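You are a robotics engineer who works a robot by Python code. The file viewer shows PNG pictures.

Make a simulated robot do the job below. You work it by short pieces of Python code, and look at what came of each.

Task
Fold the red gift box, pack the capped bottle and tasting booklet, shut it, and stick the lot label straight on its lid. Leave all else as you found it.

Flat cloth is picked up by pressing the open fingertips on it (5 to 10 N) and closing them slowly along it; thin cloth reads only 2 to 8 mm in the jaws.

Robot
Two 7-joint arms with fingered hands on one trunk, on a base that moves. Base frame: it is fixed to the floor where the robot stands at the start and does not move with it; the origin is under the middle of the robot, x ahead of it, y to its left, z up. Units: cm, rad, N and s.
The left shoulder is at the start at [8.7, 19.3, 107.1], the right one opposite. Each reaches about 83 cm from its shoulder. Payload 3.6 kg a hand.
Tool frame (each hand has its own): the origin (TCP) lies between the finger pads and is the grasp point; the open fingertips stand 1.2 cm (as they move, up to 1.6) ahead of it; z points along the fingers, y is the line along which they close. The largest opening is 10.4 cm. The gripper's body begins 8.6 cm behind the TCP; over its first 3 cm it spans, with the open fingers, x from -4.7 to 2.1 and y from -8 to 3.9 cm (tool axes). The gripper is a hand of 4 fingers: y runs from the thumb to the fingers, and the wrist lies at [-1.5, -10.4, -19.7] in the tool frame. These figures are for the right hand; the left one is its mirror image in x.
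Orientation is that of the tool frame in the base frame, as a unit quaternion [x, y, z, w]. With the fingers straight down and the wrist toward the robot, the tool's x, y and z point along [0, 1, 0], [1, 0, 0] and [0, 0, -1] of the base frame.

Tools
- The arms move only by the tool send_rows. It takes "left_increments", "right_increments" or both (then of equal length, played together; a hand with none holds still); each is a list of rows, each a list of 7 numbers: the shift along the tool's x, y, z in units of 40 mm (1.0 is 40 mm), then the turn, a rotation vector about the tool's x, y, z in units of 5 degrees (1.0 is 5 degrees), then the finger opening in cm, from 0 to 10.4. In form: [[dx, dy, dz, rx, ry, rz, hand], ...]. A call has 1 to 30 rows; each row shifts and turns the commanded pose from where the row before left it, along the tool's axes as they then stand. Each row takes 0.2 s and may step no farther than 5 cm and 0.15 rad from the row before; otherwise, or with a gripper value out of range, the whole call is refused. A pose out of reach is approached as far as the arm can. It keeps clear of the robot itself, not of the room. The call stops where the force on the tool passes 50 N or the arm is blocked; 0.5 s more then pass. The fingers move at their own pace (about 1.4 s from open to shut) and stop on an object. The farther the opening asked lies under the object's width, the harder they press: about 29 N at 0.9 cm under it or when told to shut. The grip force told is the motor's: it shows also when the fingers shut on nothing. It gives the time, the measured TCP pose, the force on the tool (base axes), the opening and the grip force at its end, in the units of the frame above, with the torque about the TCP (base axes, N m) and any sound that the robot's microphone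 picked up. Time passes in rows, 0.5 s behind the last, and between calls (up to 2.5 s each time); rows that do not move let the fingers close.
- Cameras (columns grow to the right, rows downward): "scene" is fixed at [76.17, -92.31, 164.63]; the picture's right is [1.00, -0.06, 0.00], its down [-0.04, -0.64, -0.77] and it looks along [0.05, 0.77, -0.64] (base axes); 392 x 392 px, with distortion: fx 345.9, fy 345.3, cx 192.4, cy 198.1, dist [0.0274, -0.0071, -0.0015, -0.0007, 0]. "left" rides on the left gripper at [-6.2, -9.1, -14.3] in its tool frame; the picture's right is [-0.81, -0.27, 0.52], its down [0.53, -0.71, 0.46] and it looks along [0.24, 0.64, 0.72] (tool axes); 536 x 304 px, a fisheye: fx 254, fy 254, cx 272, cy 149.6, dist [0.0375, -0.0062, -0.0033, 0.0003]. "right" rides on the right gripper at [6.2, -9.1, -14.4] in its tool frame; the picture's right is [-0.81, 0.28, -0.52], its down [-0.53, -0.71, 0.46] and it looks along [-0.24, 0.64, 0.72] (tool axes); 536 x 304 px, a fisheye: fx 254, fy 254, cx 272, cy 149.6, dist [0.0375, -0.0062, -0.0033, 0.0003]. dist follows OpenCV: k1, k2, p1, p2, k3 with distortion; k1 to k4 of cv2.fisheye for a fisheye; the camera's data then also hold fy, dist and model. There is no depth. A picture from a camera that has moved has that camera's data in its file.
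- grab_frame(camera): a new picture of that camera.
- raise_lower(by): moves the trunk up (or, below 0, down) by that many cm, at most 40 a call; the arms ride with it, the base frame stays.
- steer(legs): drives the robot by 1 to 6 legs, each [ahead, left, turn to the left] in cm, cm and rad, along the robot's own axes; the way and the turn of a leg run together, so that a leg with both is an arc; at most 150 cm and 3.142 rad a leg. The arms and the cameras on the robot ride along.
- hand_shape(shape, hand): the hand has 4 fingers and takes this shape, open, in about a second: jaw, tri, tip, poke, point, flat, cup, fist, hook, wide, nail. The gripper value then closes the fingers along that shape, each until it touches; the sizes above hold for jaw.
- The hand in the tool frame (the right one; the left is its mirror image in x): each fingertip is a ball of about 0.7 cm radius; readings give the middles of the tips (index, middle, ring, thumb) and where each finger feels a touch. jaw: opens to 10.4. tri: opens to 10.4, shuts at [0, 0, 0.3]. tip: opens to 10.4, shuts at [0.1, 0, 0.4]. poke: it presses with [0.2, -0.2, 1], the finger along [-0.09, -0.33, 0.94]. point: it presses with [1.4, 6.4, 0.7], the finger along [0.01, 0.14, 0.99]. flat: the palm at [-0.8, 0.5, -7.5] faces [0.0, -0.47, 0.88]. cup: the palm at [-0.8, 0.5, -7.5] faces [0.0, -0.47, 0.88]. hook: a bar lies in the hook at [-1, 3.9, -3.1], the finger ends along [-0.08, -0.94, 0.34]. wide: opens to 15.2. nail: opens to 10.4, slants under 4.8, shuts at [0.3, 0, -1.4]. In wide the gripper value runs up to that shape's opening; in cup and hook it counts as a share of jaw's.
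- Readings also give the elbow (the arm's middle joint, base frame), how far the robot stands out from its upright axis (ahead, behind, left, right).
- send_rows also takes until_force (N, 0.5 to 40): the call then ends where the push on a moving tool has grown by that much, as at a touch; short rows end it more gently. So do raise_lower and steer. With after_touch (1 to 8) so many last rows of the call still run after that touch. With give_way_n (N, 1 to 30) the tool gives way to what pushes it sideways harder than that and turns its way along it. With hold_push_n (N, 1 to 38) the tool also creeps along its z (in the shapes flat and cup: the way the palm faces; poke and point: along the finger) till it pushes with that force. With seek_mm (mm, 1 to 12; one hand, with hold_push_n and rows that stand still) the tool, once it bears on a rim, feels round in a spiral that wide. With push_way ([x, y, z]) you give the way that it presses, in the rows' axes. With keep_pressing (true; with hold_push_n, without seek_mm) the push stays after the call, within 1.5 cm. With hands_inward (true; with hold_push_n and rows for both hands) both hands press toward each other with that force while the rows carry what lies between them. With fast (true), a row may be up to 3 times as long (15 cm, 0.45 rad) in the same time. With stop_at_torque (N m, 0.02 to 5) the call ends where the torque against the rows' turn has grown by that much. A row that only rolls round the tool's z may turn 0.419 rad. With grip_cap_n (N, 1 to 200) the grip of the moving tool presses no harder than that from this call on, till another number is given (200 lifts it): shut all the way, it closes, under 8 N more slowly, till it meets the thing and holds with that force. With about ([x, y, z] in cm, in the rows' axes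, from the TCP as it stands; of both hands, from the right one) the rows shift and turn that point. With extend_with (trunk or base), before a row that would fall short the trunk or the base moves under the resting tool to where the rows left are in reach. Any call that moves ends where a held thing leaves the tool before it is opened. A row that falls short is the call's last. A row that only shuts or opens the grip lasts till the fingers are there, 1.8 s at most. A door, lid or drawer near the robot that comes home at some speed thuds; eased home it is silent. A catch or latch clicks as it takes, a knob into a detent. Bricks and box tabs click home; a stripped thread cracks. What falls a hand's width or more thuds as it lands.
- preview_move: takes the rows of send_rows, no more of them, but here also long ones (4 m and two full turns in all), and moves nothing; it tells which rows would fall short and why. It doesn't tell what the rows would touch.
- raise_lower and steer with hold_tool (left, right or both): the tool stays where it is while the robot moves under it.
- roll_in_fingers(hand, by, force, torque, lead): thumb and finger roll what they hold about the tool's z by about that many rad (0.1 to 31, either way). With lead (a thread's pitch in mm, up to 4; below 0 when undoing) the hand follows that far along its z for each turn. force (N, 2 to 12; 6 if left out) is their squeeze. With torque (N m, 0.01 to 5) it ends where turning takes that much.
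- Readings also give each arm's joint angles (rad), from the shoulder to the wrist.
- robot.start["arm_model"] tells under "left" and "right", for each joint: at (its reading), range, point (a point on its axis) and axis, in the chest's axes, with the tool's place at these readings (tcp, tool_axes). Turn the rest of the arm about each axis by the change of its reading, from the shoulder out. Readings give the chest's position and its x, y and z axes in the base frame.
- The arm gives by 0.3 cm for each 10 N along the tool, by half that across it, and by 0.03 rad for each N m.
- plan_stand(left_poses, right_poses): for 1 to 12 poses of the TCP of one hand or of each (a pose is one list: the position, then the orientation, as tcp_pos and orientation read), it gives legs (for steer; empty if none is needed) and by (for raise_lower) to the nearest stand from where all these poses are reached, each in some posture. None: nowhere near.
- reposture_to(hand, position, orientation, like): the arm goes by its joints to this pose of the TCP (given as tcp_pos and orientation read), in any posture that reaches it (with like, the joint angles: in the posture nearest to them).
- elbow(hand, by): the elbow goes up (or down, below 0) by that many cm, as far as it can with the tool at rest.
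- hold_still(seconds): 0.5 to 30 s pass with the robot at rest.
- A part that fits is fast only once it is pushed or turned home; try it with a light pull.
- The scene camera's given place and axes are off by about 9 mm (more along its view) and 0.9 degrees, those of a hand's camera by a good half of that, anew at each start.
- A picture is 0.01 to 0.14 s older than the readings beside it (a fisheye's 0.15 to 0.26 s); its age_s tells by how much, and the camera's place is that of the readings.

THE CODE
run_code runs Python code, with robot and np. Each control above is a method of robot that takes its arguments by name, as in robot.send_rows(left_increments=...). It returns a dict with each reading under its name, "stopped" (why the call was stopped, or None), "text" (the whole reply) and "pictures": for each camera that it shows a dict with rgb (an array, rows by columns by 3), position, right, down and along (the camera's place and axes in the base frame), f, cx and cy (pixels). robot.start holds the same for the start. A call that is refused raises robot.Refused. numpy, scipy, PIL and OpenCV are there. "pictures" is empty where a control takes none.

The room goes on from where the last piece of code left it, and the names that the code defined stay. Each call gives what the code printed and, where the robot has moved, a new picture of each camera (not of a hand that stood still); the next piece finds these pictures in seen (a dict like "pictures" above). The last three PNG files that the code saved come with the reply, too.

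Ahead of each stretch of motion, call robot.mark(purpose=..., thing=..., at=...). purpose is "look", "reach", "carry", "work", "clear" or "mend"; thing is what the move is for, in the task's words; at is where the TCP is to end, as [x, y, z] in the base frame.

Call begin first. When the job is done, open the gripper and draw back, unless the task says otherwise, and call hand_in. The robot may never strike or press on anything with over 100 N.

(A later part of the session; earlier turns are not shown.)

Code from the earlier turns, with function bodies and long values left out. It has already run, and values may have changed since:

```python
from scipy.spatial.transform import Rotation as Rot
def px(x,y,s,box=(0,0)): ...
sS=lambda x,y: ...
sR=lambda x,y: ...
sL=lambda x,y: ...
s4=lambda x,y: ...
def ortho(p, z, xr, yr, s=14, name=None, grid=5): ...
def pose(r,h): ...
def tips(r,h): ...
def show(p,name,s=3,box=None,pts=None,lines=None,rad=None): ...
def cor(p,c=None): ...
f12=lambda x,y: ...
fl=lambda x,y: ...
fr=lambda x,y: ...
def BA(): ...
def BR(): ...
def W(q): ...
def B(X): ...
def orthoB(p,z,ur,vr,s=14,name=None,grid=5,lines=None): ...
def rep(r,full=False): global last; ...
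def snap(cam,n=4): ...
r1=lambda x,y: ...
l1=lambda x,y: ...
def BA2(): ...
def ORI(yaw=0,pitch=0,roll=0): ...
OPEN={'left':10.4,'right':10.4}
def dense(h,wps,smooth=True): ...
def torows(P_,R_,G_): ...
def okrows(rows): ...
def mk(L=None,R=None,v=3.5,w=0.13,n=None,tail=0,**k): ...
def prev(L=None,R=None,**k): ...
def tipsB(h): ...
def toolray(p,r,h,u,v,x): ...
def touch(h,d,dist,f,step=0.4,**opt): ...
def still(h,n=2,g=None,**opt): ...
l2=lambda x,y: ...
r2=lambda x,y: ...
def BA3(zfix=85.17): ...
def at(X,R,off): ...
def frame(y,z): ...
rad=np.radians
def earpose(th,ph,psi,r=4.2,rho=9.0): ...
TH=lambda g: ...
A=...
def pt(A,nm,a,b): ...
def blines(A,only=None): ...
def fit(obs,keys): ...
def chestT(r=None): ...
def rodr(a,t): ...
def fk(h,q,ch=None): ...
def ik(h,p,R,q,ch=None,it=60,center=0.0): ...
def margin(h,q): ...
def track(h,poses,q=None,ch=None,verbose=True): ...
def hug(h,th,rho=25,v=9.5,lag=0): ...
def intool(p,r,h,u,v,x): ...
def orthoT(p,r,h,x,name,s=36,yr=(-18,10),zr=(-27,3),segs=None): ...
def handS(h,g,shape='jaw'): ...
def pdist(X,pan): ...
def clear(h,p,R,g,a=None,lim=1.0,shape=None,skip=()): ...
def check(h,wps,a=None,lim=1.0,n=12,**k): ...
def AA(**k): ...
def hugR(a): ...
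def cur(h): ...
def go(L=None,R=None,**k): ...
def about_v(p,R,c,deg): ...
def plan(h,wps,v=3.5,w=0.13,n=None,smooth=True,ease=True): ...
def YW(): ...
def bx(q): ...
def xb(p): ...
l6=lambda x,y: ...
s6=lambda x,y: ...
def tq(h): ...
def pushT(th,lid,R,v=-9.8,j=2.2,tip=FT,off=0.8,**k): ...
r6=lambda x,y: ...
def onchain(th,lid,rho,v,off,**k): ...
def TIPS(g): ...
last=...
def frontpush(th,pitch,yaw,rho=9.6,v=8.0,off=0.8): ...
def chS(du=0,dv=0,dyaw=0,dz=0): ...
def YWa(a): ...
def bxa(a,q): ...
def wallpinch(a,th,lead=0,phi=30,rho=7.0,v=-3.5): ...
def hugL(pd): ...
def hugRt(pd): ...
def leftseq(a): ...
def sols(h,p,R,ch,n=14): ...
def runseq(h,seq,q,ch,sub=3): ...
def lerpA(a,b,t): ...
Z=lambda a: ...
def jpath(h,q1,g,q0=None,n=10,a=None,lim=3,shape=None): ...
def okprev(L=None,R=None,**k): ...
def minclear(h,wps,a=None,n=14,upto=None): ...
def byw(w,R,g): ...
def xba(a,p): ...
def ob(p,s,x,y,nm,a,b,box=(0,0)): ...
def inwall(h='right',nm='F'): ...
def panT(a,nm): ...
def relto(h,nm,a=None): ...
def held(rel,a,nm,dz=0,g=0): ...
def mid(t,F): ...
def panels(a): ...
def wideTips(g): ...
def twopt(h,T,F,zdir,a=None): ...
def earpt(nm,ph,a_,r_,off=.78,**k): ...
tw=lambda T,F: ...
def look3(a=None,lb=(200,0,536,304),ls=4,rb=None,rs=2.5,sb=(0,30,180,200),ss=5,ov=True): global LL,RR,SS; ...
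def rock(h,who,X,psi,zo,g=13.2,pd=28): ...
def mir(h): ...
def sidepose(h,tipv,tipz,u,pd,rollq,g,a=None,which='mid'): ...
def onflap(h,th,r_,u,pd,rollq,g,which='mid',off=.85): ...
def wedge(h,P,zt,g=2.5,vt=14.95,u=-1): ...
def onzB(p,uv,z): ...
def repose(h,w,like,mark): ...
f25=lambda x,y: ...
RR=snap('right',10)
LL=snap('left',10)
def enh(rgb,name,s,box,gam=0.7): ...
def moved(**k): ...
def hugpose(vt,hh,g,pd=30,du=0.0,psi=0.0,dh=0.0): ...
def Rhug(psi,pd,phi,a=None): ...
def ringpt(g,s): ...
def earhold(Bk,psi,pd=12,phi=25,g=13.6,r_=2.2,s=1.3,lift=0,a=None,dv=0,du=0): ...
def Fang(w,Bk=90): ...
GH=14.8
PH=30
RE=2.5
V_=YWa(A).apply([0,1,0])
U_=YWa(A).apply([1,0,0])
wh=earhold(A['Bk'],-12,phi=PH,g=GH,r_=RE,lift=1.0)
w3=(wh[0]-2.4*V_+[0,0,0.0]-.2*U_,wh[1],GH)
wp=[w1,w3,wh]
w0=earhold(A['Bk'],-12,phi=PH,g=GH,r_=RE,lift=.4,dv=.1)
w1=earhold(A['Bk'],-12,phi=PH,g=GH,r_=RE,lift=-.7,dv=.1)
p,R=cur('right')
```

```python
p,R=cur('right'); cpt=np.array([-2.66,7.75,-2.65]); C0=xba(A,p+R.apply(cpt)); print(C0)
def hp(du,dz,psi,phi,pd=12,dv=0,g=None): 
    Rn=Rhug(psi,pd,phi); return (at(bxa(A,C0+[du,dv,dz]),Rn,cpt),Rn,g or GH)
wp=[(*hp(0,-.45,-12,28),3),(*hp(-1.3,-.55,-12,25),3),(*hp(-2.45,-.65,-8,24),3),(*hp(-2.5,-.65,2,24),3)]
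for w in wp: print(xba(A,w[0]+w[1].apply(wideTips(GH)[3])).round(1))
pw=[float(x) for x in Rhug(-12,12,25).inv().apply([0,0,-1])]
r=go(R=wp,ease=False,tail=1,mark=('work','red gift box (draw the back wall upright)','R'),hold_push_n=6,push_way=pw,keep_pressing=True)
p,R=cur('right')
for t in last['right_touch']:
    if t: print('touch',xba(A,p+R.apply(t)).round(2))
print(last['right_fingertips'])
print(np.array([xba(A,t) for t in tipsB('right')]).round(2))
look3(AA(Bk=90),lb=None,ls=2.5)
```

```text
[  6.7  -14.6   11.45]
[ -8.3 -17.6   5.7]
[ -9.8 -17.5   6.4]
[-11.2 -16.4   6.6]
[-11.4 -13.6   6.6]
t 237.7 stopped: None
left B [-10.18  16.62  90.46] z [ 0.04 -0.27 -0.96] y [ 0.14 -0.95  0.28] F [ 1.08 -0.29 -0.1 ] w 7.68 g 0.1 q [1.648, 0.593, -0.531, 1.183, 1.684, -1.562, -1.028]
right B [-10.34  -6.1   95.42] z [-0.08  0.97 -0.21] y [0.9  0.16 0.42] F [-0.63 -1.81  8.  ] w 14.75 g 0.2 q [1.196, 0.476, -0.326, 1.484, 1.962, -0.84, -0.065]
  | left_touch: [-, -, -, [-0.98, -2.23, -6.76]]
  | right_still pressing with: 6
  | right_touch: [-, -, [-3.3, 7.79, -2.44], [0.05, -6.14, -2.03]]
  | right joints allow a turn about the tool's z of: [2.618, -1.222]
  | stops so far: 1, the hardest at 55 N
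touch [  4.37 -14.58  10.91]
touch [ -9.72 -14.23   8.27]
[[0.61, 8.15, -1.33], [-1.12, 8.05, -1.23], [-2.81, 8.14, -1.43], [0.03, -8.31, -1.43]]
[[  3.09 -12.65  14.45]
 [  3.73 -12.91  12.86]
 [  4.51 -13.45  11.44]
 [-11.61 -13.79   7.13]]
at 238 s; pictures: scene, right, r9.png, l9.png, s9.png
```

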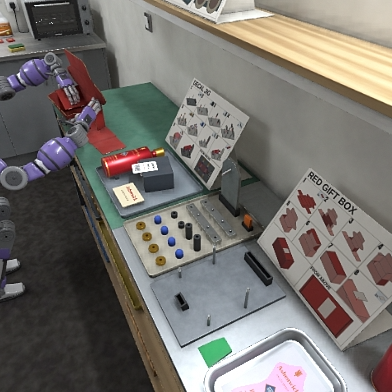

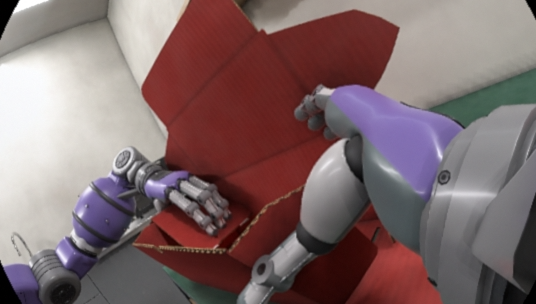

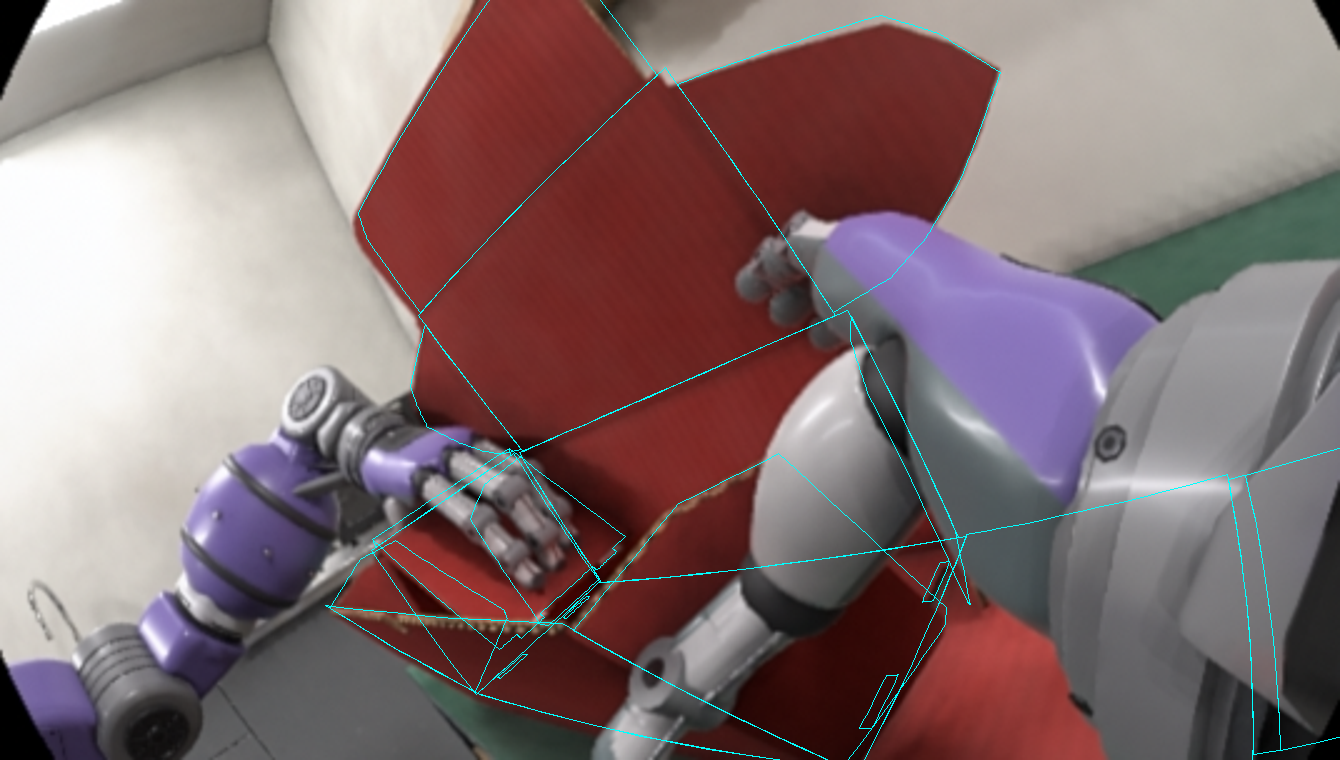

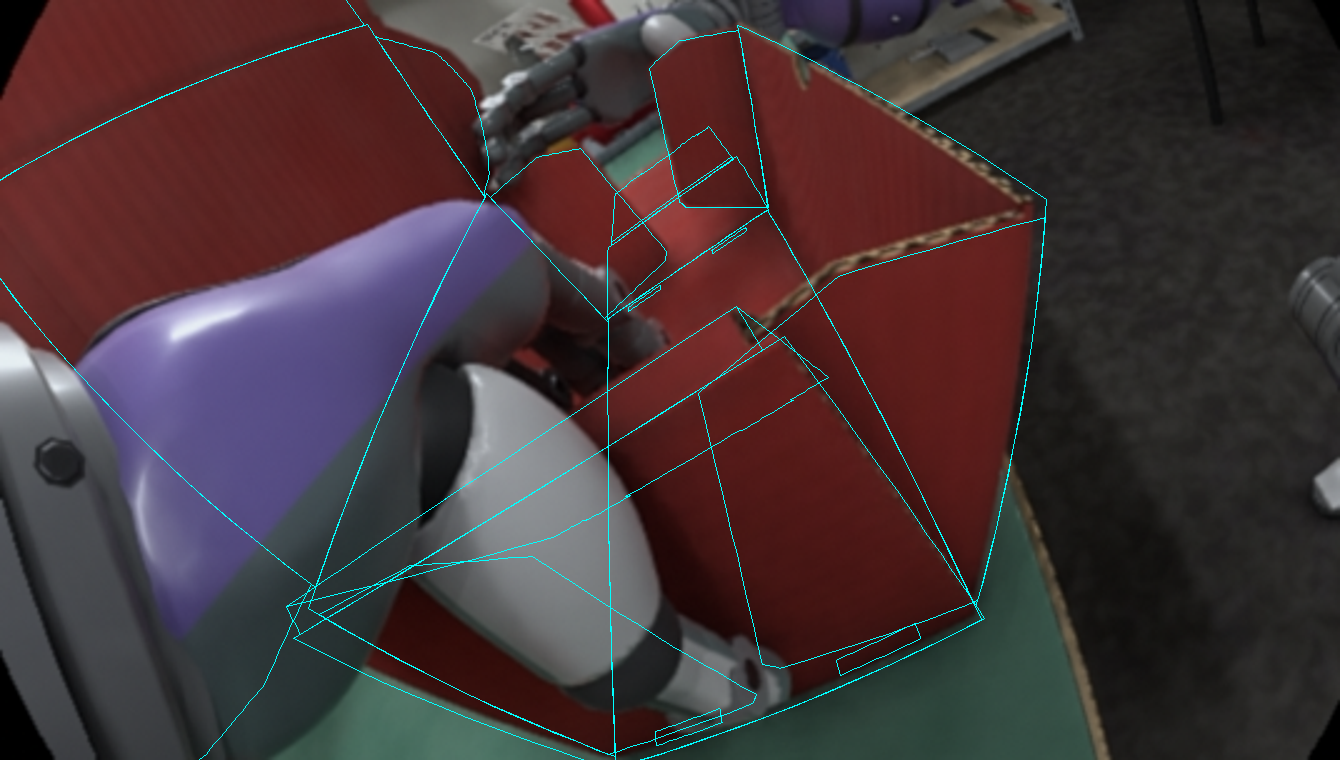

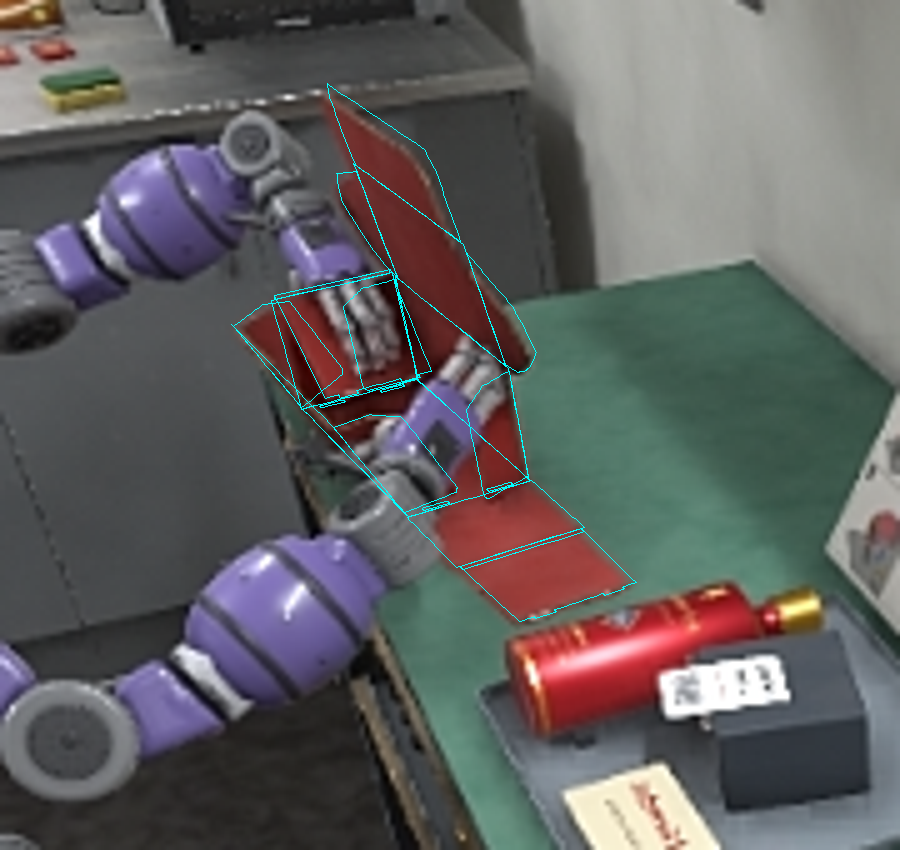

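```python
def pivot(h,cpt,axis,ang,n=4,shift=(0,0,0),g=None):
    p,R=cur(h); C=p+R.apply(cpt); out=[]
    for k in range(1,n+1):
        Rn=Rot.from_rotvec(np.array(axis,float)*rad(ang)*k/n)*R; out.append((at(C+np.array(shift)*k/n,Rn,cpt),Rn,g if g is not None else OPEN[h]))
    return out
cpt=np.array([-2.8,7.75,-2.55])
pw=[float(x) for x in cur('right')[1].inv().apply([0,0,-1])]
wp=[(*w,2) for w in pivot('right',cpt,[0,0,-1],12,3)]
r=go(R=wp,ease=False,tail=1,mark=('work','red gift box (wedge the front wall upright)','R'),hold_push_n=8,push_way=pw,keep_pressing=True)
def tch(h):
    p,R=cur(h)
    for t in last.get(h+'_touch') or []:
        if t: print(h,'touch',xba(A,p+R.apply(t)).round(2))
    print(np.array([xba(A,t) for t in tipsB(h)]).round(2).tolist())
tch('right')
look3(AA(Bk=91,F=78),lb=None,ls=2.5)
```

```text
t 239.6 stopped: None
left B [-9.92 17.05 90.61] z [ 0.04 -0.27 -0.96] y [ 0.14 -0.95  0.28] F [ 3.94 12.4   1.4 ] w 7.73 g 0.1 q [1.653, 0.595, -0.527, 1.164, 1.689, -1.574, -1.044]
right B [-9.86 -5.03 95.25] z [ 0.11  0.97 -0.22] y [ 0.91 -0.01  0.41] F [ -3.34 -14.89   7.1 ] w 14.8 g 0.1 q [1.129, 0.534, -0.403, 1.679, 1.723, -0.545, 0.185]
  | left_touch: [-, -, -, [0.06, -4.45, 0.42]]
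  | right_still pressing with: 8
  | right_touch: [-, -, [-3.23, 7.98, -2.13], [-0.12, -6.19, -2.19]]
  | right joints allow a turn about the tool's z of: [0.0, 0.0]
  | stops so far: 1, the hardest at 55 N
right touch [  4.45 -14.97  10.81]
right touch [ -9.5  -12.18   7.97]
[[3.48, -12.91, 14.23], [4.03, -13.3, 12.63], [4.71, -14.03, 11.18], [-11.2, -11.4, 6.91]]
at 240 s; pictures: scene, right, left, r9.png, l9.png, s9.png
```

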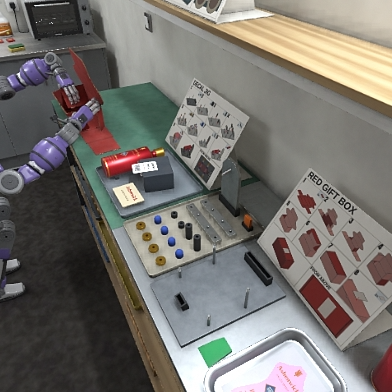

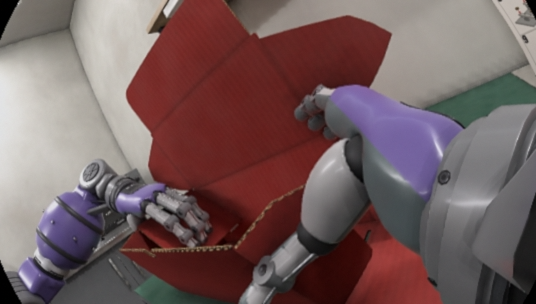

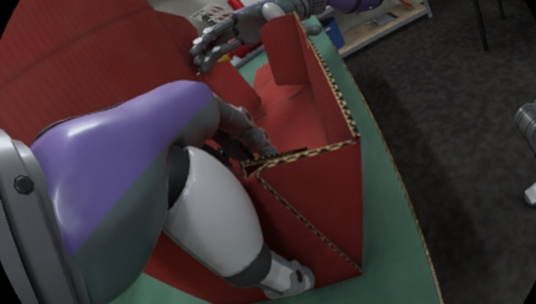

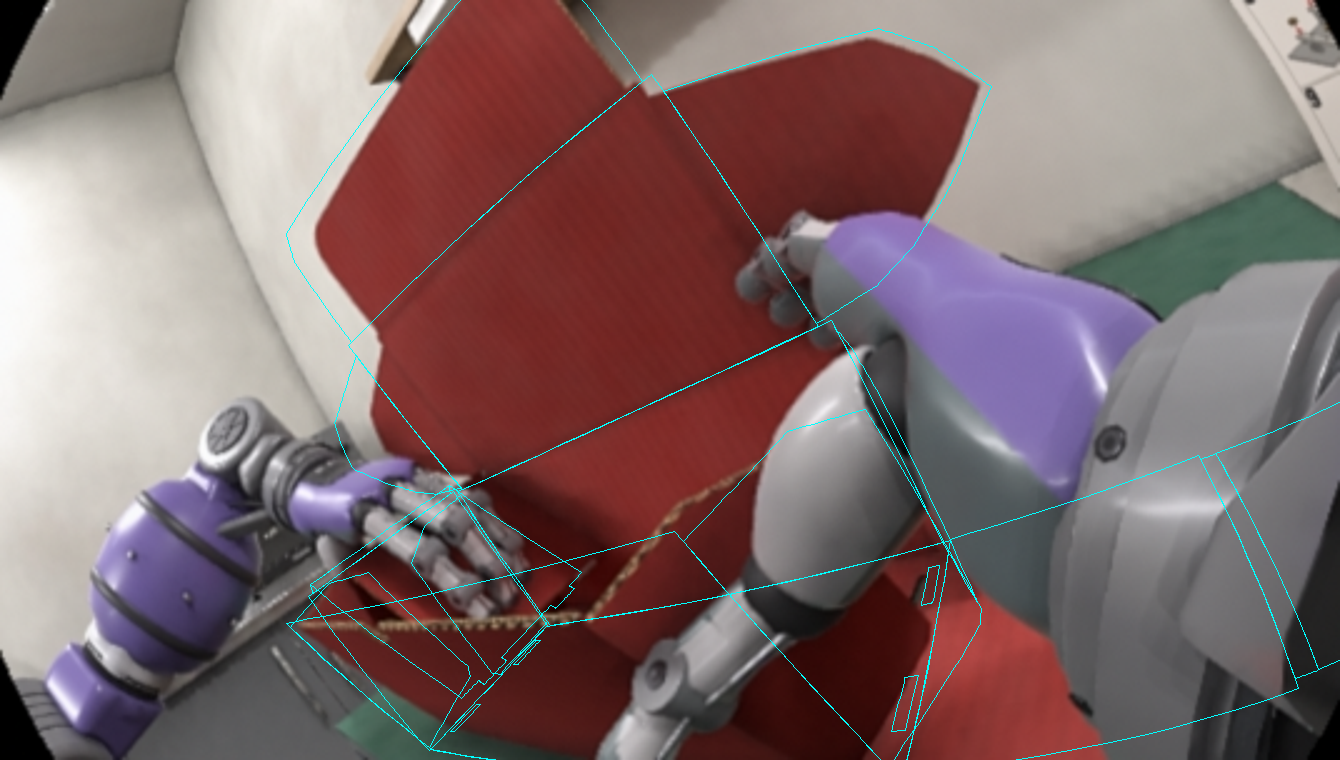

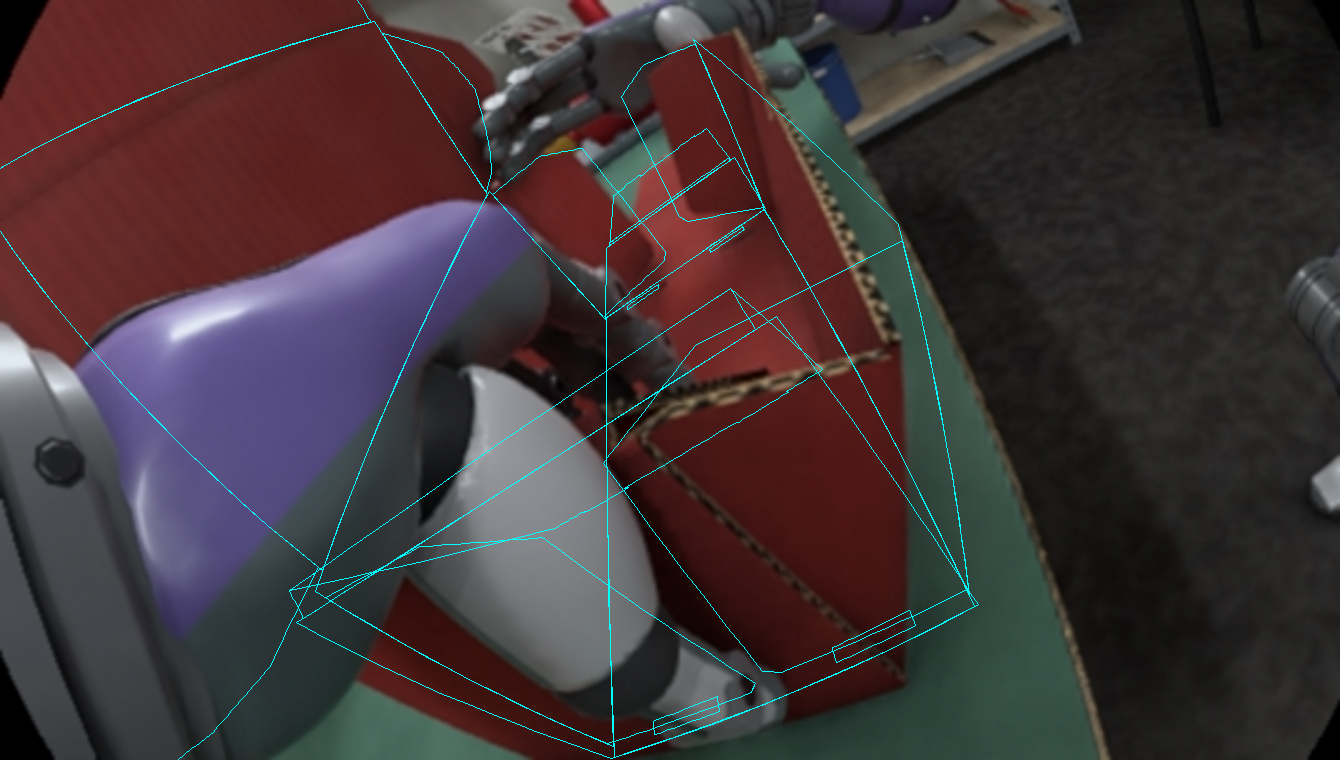

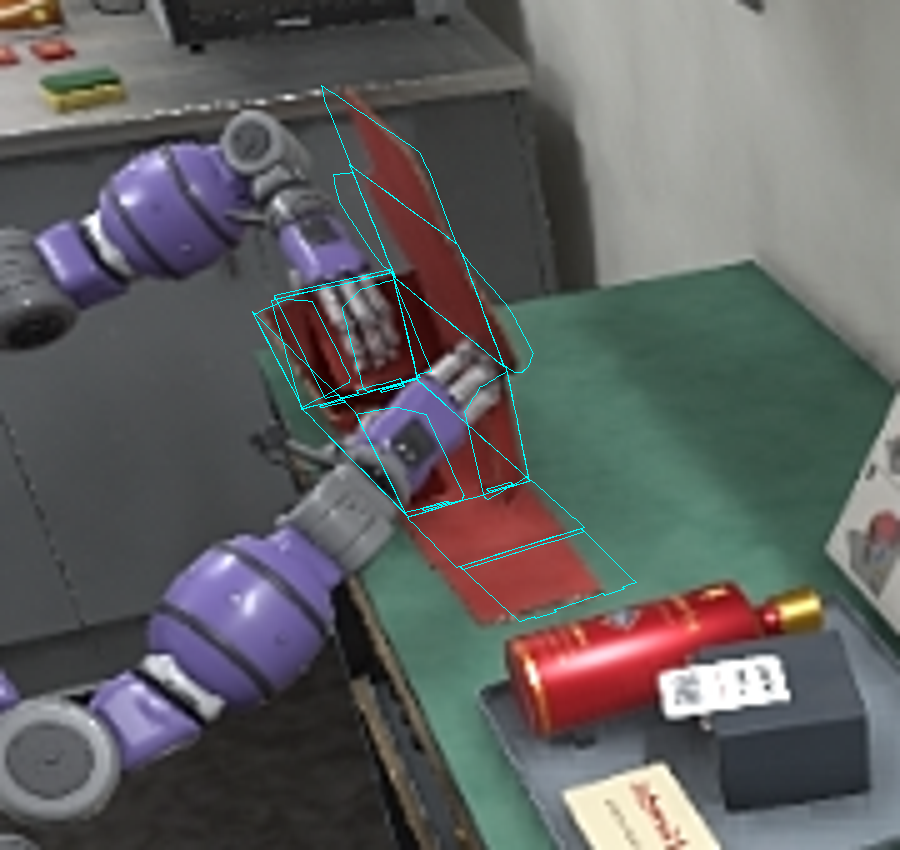

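```python
show(cor(RR),'a.png',s=4,box=(100,0,420,304)); show(cor(LL),'c.png',s=4,box=(170,0,420,304)); show(cor(SS),'b.png',s=8,box=(40,40,140,165))
```

```text
at 240 s; pictures: a.png, c.png, b.png
```

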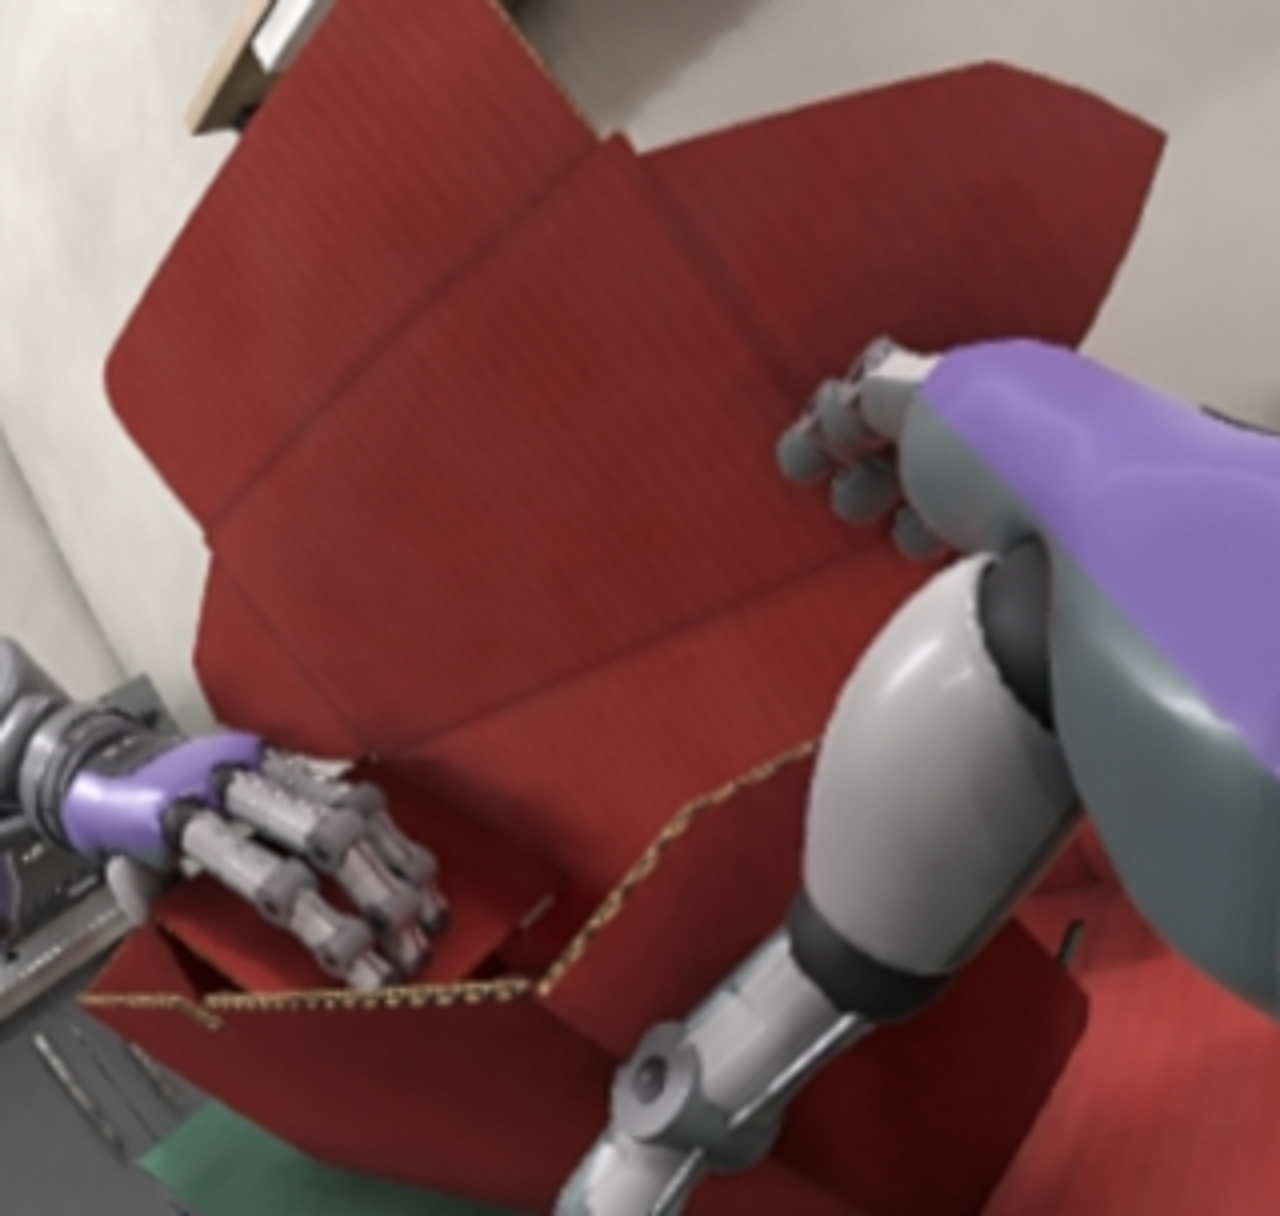

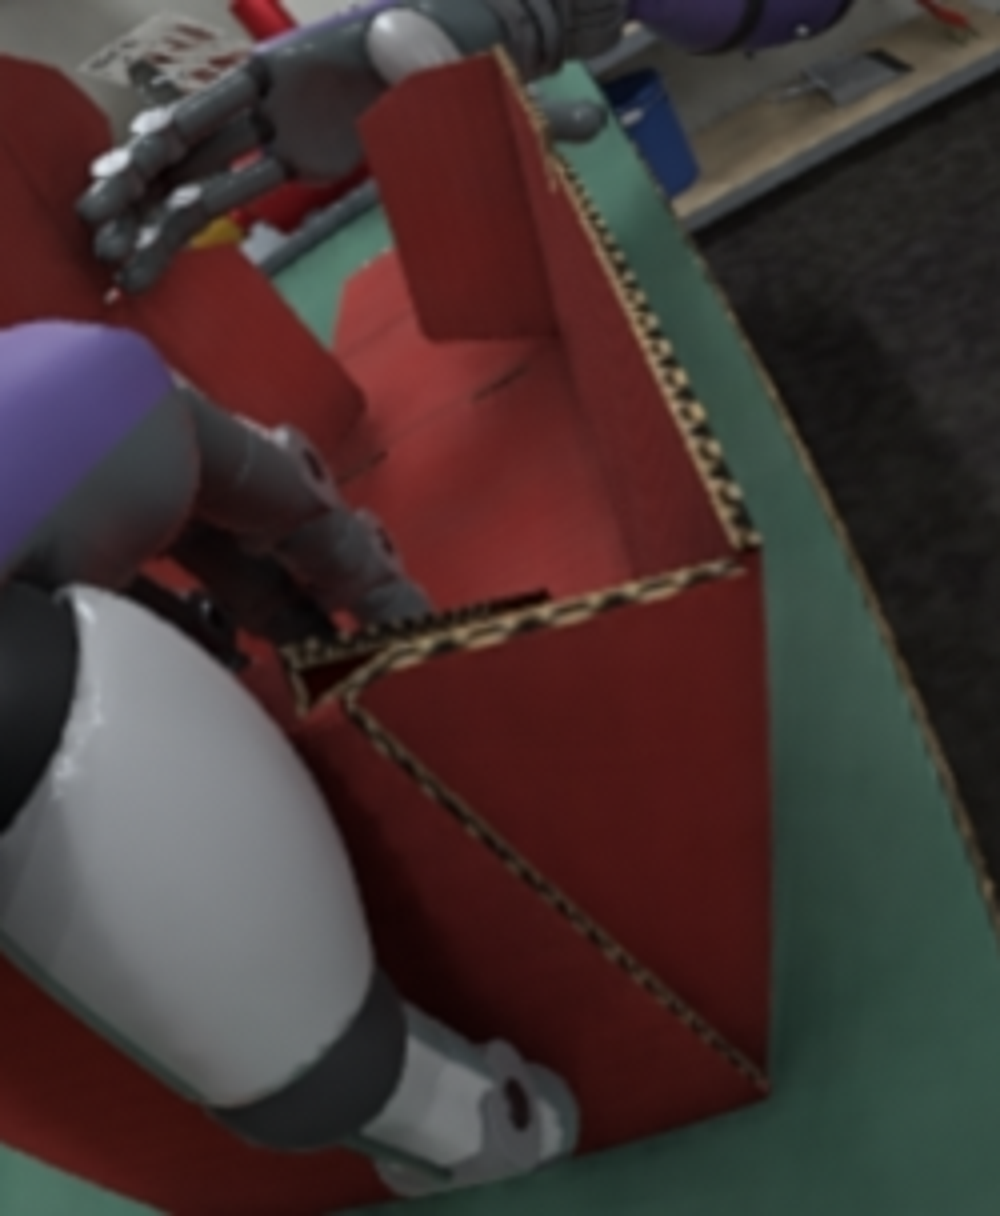

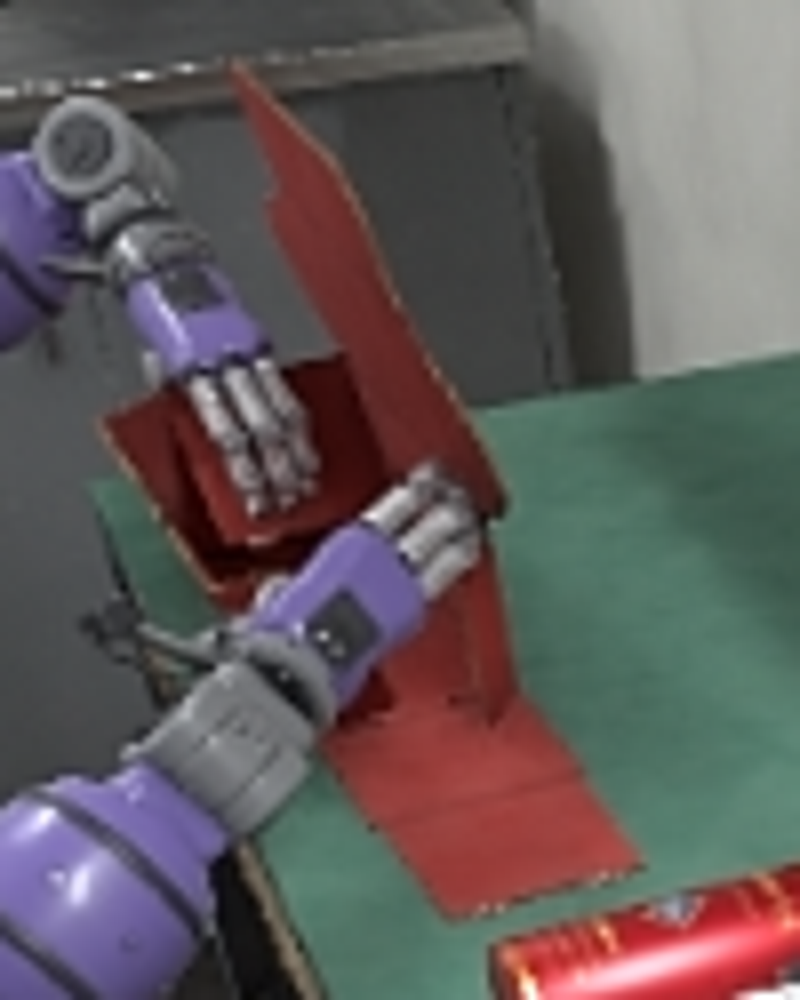

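```python
ba=(100,0);bb=(40,40);bc=(170,0)
obs=[ob(RR,4,530,988,'F',-13.8,11.35,ba),ob(RR,4,80,1000,'F',13.8,11.35,ba),ob(RR,4,690,810,'FR',10.9,3.6,ba),ob(RR,4,1088,998,'FR',.8,5.9,ba),
ob(RR,4,620,130,'lid',-13.18,11.9,ba),ob(RR,4,208,535,'lid',13.18,11.9,ba),ob(RR,4,1166,135,'dR',5.15,10.25,ba),ob(RR,4,368,757,'B',13.18,11.35,ba),
ob(LL,4,748,540,'F',13.8,11.35,bc),ob(LL,4,768,1097,'oL',-6.3,0,bc),ob(LL,4,345,698,'oL',-6.3,11.45,bc),ob(LL,4,497,48,'F',-13.8,11.35,bc),ob(LL,4,390,660,'FL',10.9,3.6,bc),ob(LL,4,235,243,'BR',9.55,5.9,bc),ob(LL,4,365,400,'BR',.8,5.9,bc),ob(LL,4,548,595,'iL',-5.55,11.05,bc),ob(LL,4,288,657,'iL',-5.95,0,bc),
ob(SS,8,455,920,'iR',-5.55,11.05,bb),ob(SS,8,650,868,'iR',5.55,11.05,bb)]
A.update(Bk=90,yaw=0)
fit(obs,['du','dv','yaw','F','Bk','FR','BR','oL','iL','sL','lid','FL'])
tch('right'); tch('left')
show(cor(RR),'r9.png',s=2.5,lines=blines(A)); show(cor(LL),'l9.png',s=2.5,lines=blines(A))
```

```text
{'du': -6.86, 'dv': 7.06, 'yaw': 0.36, 'F': 70.03, 'Bk': 92.17, 'FR': 65.3, 'BR': 33.52, 'oL': 90.53, 'iL': 73.76, 'sL': 56.39, 'lid': 5.72, 'FL': 91.49} res [-2.9  0.6 -1.9 -1.2  2.6 -3.8 -0.1 -1.6  0.7 -0.9 -1.5 -0.   1.6  1.1  1.1  0.9  3.1 -0.   2.6  1.  -0.8  1.2 -0.7 -0.8 -6.7 -0.1  0.4 -1.  -1.1
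 -0.6 -0.3  0.1  0.3 -1.9 -1.  -0.  -0.7 -0.2]
right touch [  5.17 -15.25  10.81]
right touch [ -9.   -13.97   7.97]
[[3.98, -13.31, 14.23], [4.58, -13.64, 12.63], [5.32, -14.3, 11.18], [-10.77, -13.38, 6.91]]
left touch [-3.53 14.13  3.81]
[[-2.92, 5.51, 6.31], [-1.31, 5.75, 6.27], [0.27, 6.11, 6.72], [-3.48, 14.64, 3.89]]
at 240 s; pictures: r9.png, l9.png
```

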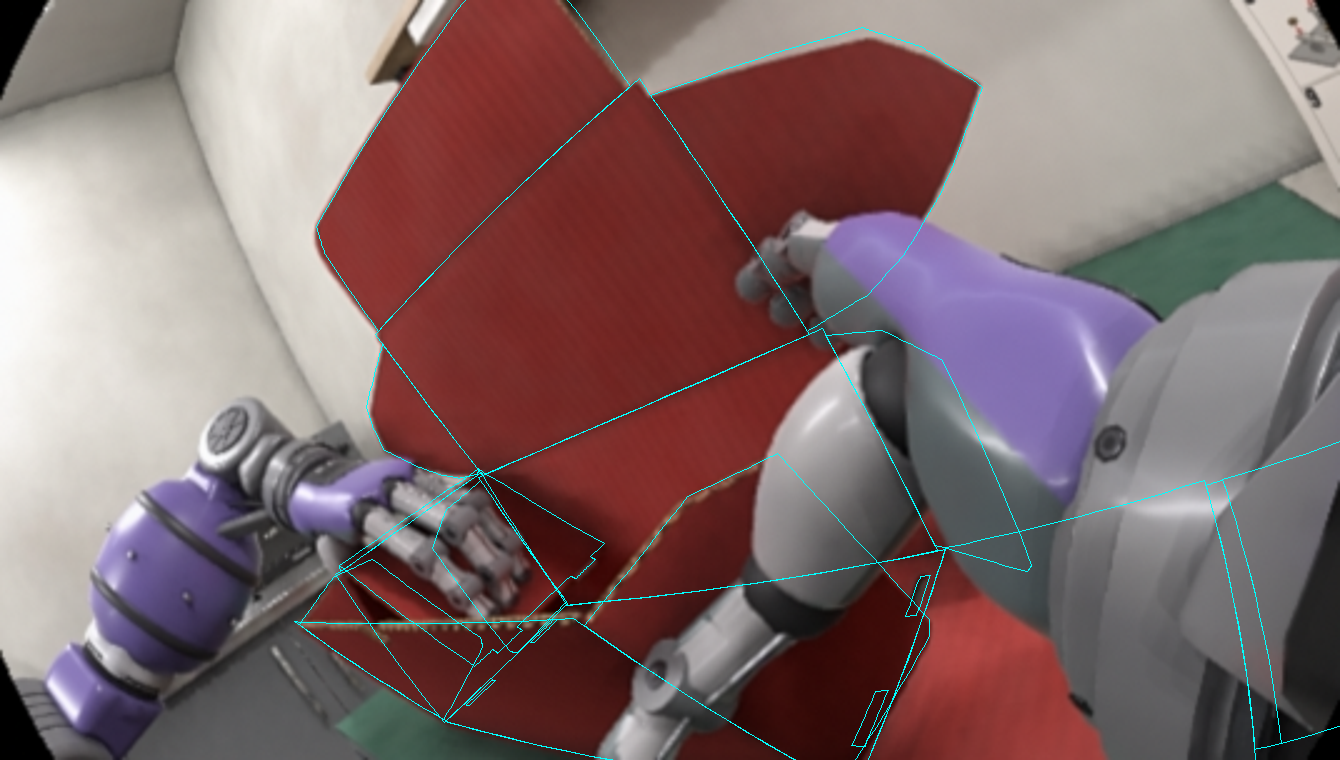

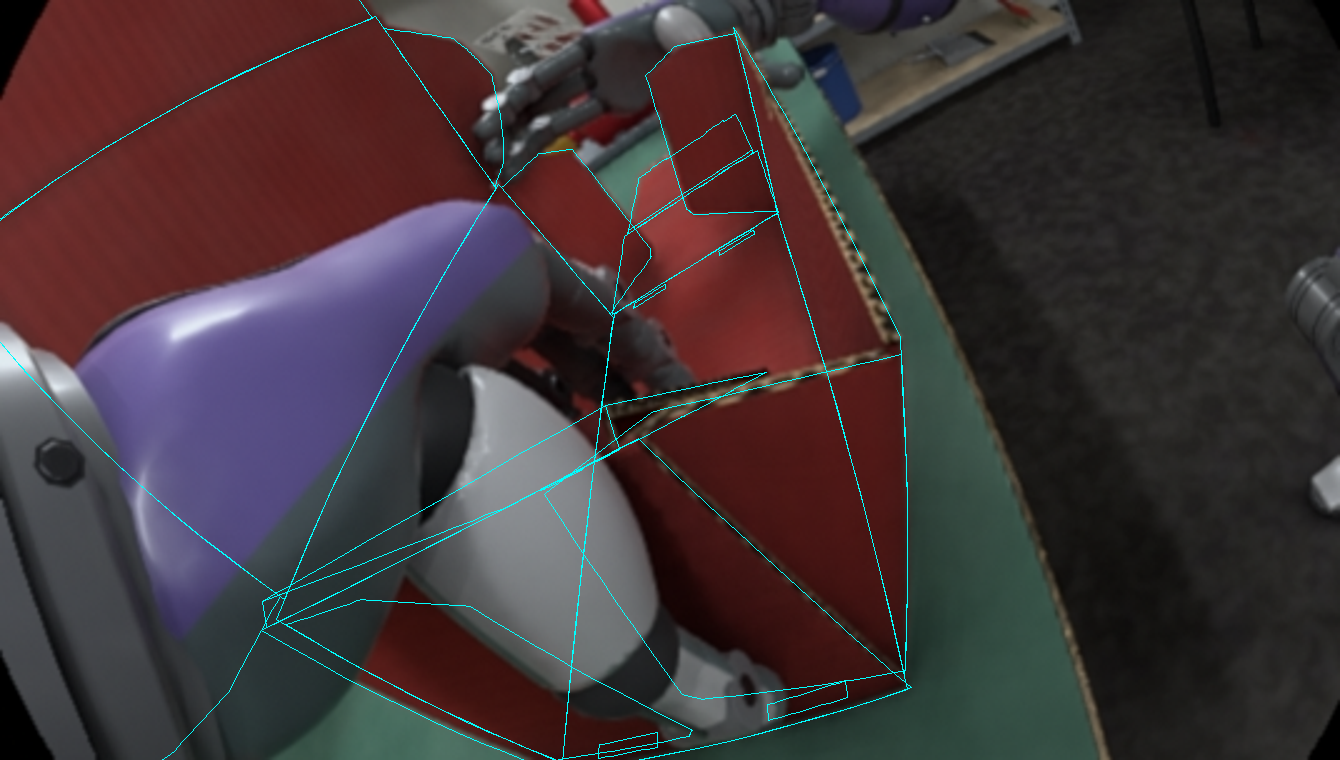

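```python
def ringstep(g1,dC,dpsi,n=5,dphi=0):
    p,R=cur('right'); g0=OPEN['right']; off=np.array([0,-.25,-.75]); out=[]
    C=p+R.apply(wideTips(g0)[2]+off)
    for k in range(1,n+1):
        t=k/n; g=g0+(g1-g0)*t; Rn=Rot.from_rotvec([0,0,-rad(dpsi*t)])*R*Rot.from_rotvec([0,0,rad(dphi*t)])
        out.append((at(C+YWa(A).apply(np.array(dC,float)*t),Rn,wideTips(g)[2]+off),Rn,g,1))
    return out
pw=[float(x) for x in cur('right')[1].inv().apply([0,0,-1])]
r=go(R=ringstep(13.6,(-.55,.15,0),-3),ease=False,smooth=False,tail=3,hold_push_n=8,push_way=pw,keep_pressing=True)
print(last['right_fingertips']); tch('right')
look3(A,lb=None,ls=2.5)
```

```text
t 241.7 stopped: None
left B [-10.07  16.81  90.6 ] z [ 0.04 -0.27 -0.96] y [ 0.14 -0.95  0.27] F [-0.67  1.64 -0.5 ] w 7.49 g 0.0 q [1.648, 0.595, -0.531, 1.185, 1.682, -1.562, -1.026]
right B [-9.97 -5.01 95.04] z [ 0.07  0.97 -0.21] y [0.91 0.02 0.41] F [-0.42 -0.91  7.5 ] w 14.22 g 5.1 q [1.122, 0.51, -0.374, 1.646, 1.787, -0.597, 0.105]
  | left_mean force: [-2.02, 1.91, -0.13]
  | left_touch: [-, -, -, [-0.04, -3.86, 0.53]]
  | right_mean force: [-0.02, -0.24, 7.18]
  | right_still pressing with: 8
  | right_touch: [-, -, [-2.85, 7.14, -3.06], [-0.27, -4.64, -2.96]]
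  | right joints allow a turn about the tool's z of: [2.967, -1.571]
  | stops so far: 1, the hardest at 55 N
[[0.68, 7.4, -0.78], [-1.09, 7.66, -0.82], [-2.26, 7.7, -1.04], [0.04, -7.47, -0.81]]
right touch [  4.22 -15.63  10.8 ]
right touch [ -7.59 -15.03   8.4 ]
[[3.22, -12.55, 13.67], [4.17, -12.98, 12.22], [4.66, -13.46, 11.24], [-10.08, -12.95, 7.01]]
at 242 s; pictures: scene, right, left, r9.png, l9.png, s9.png
```

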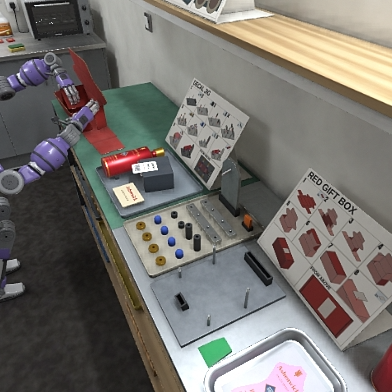

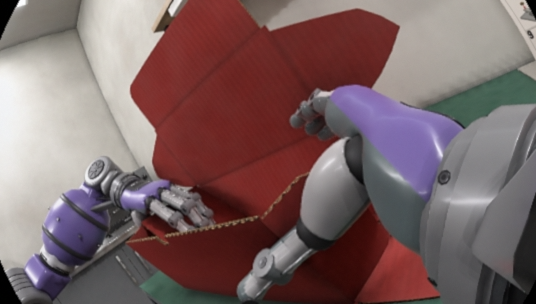

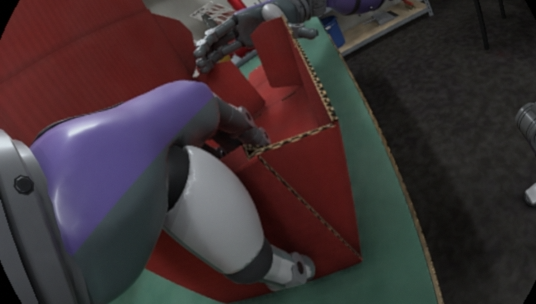

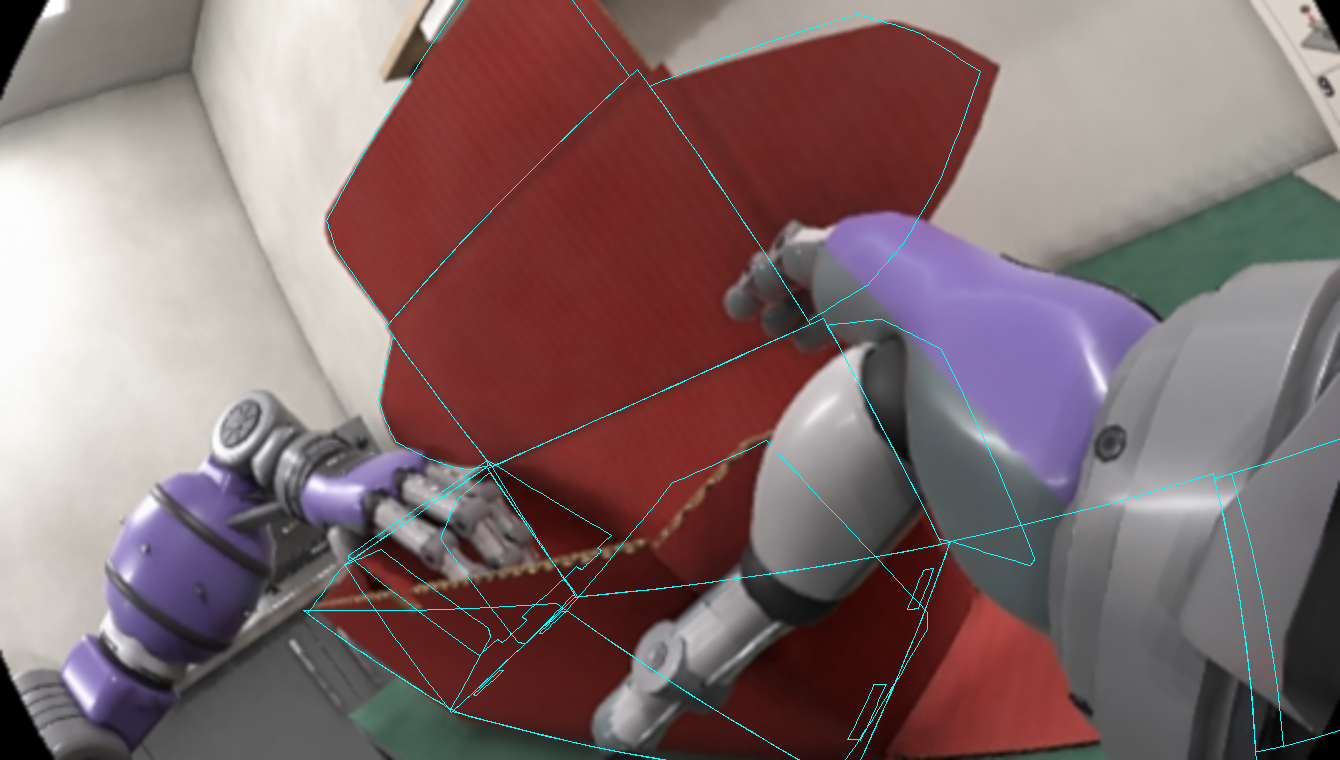

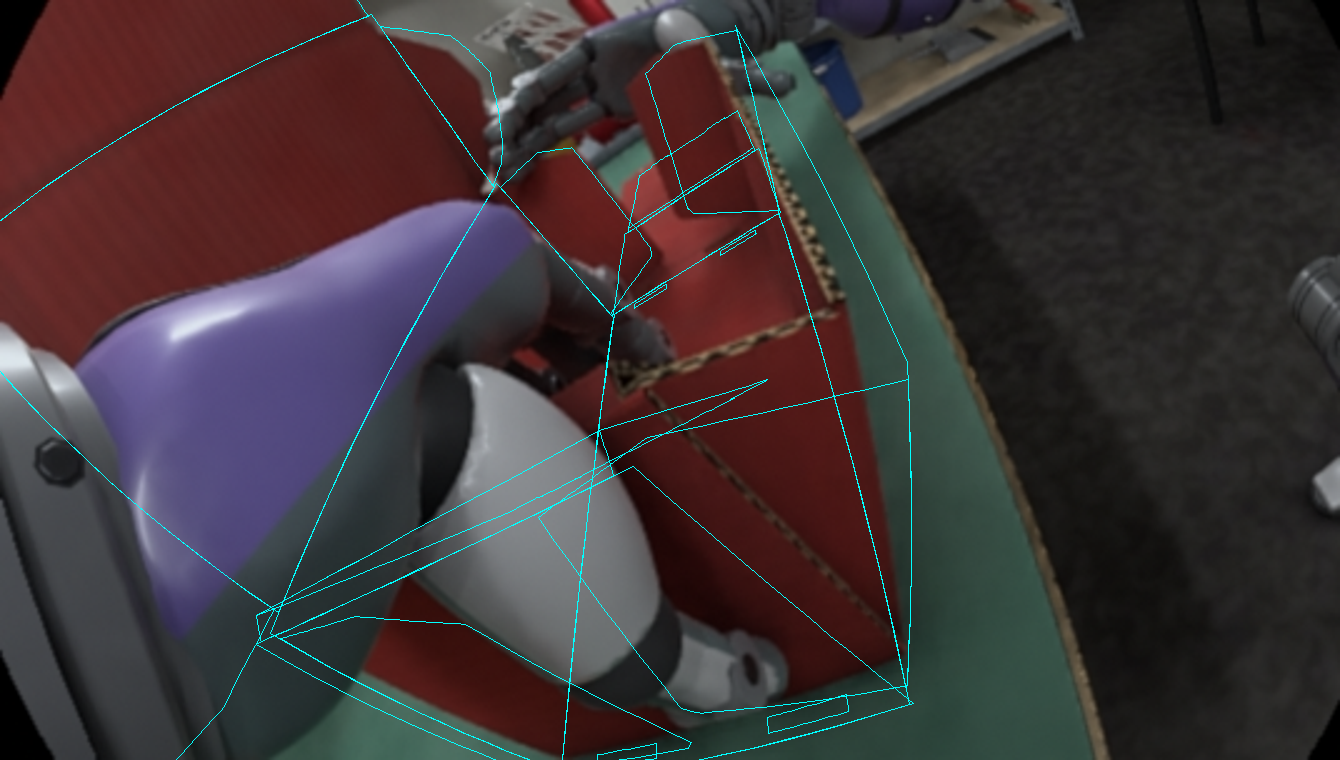

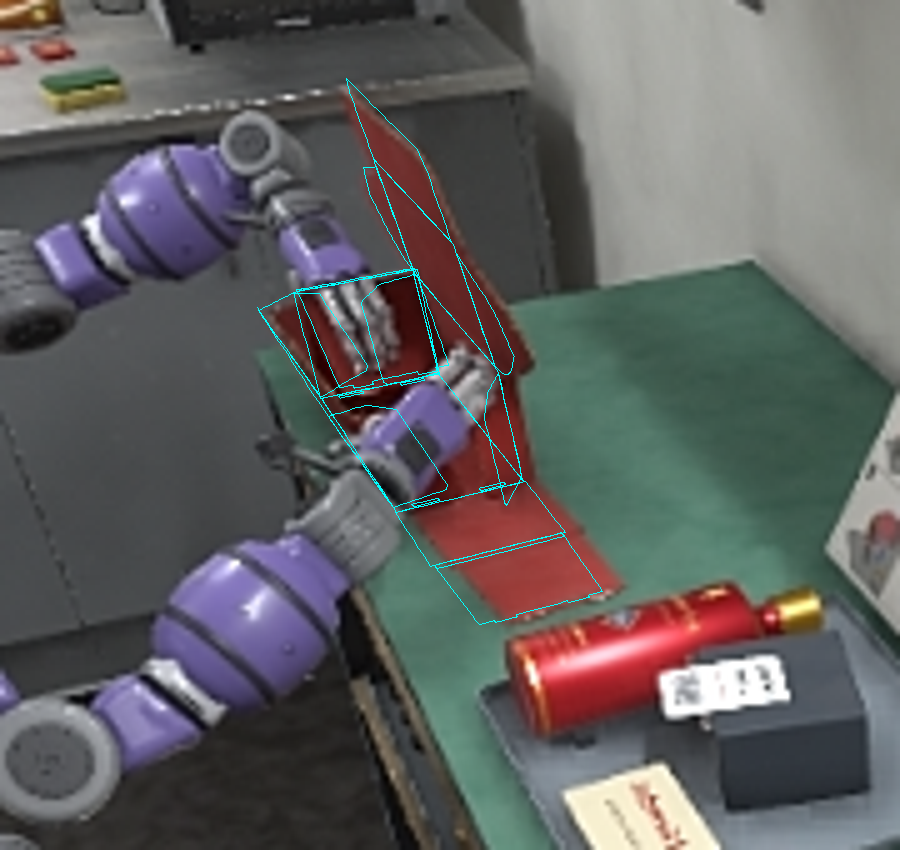

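```python
show(cor(RR),'a.png',s=4,box=(110,0,450,304)); show(cor(LL),'c.png',s=4,box=(170,0,420,304)); show(cor(SS),'b.png',s=8,box=(40,40,140,165))
```

```text
at 242 s; pictures: a.png, c.png, b.png
```

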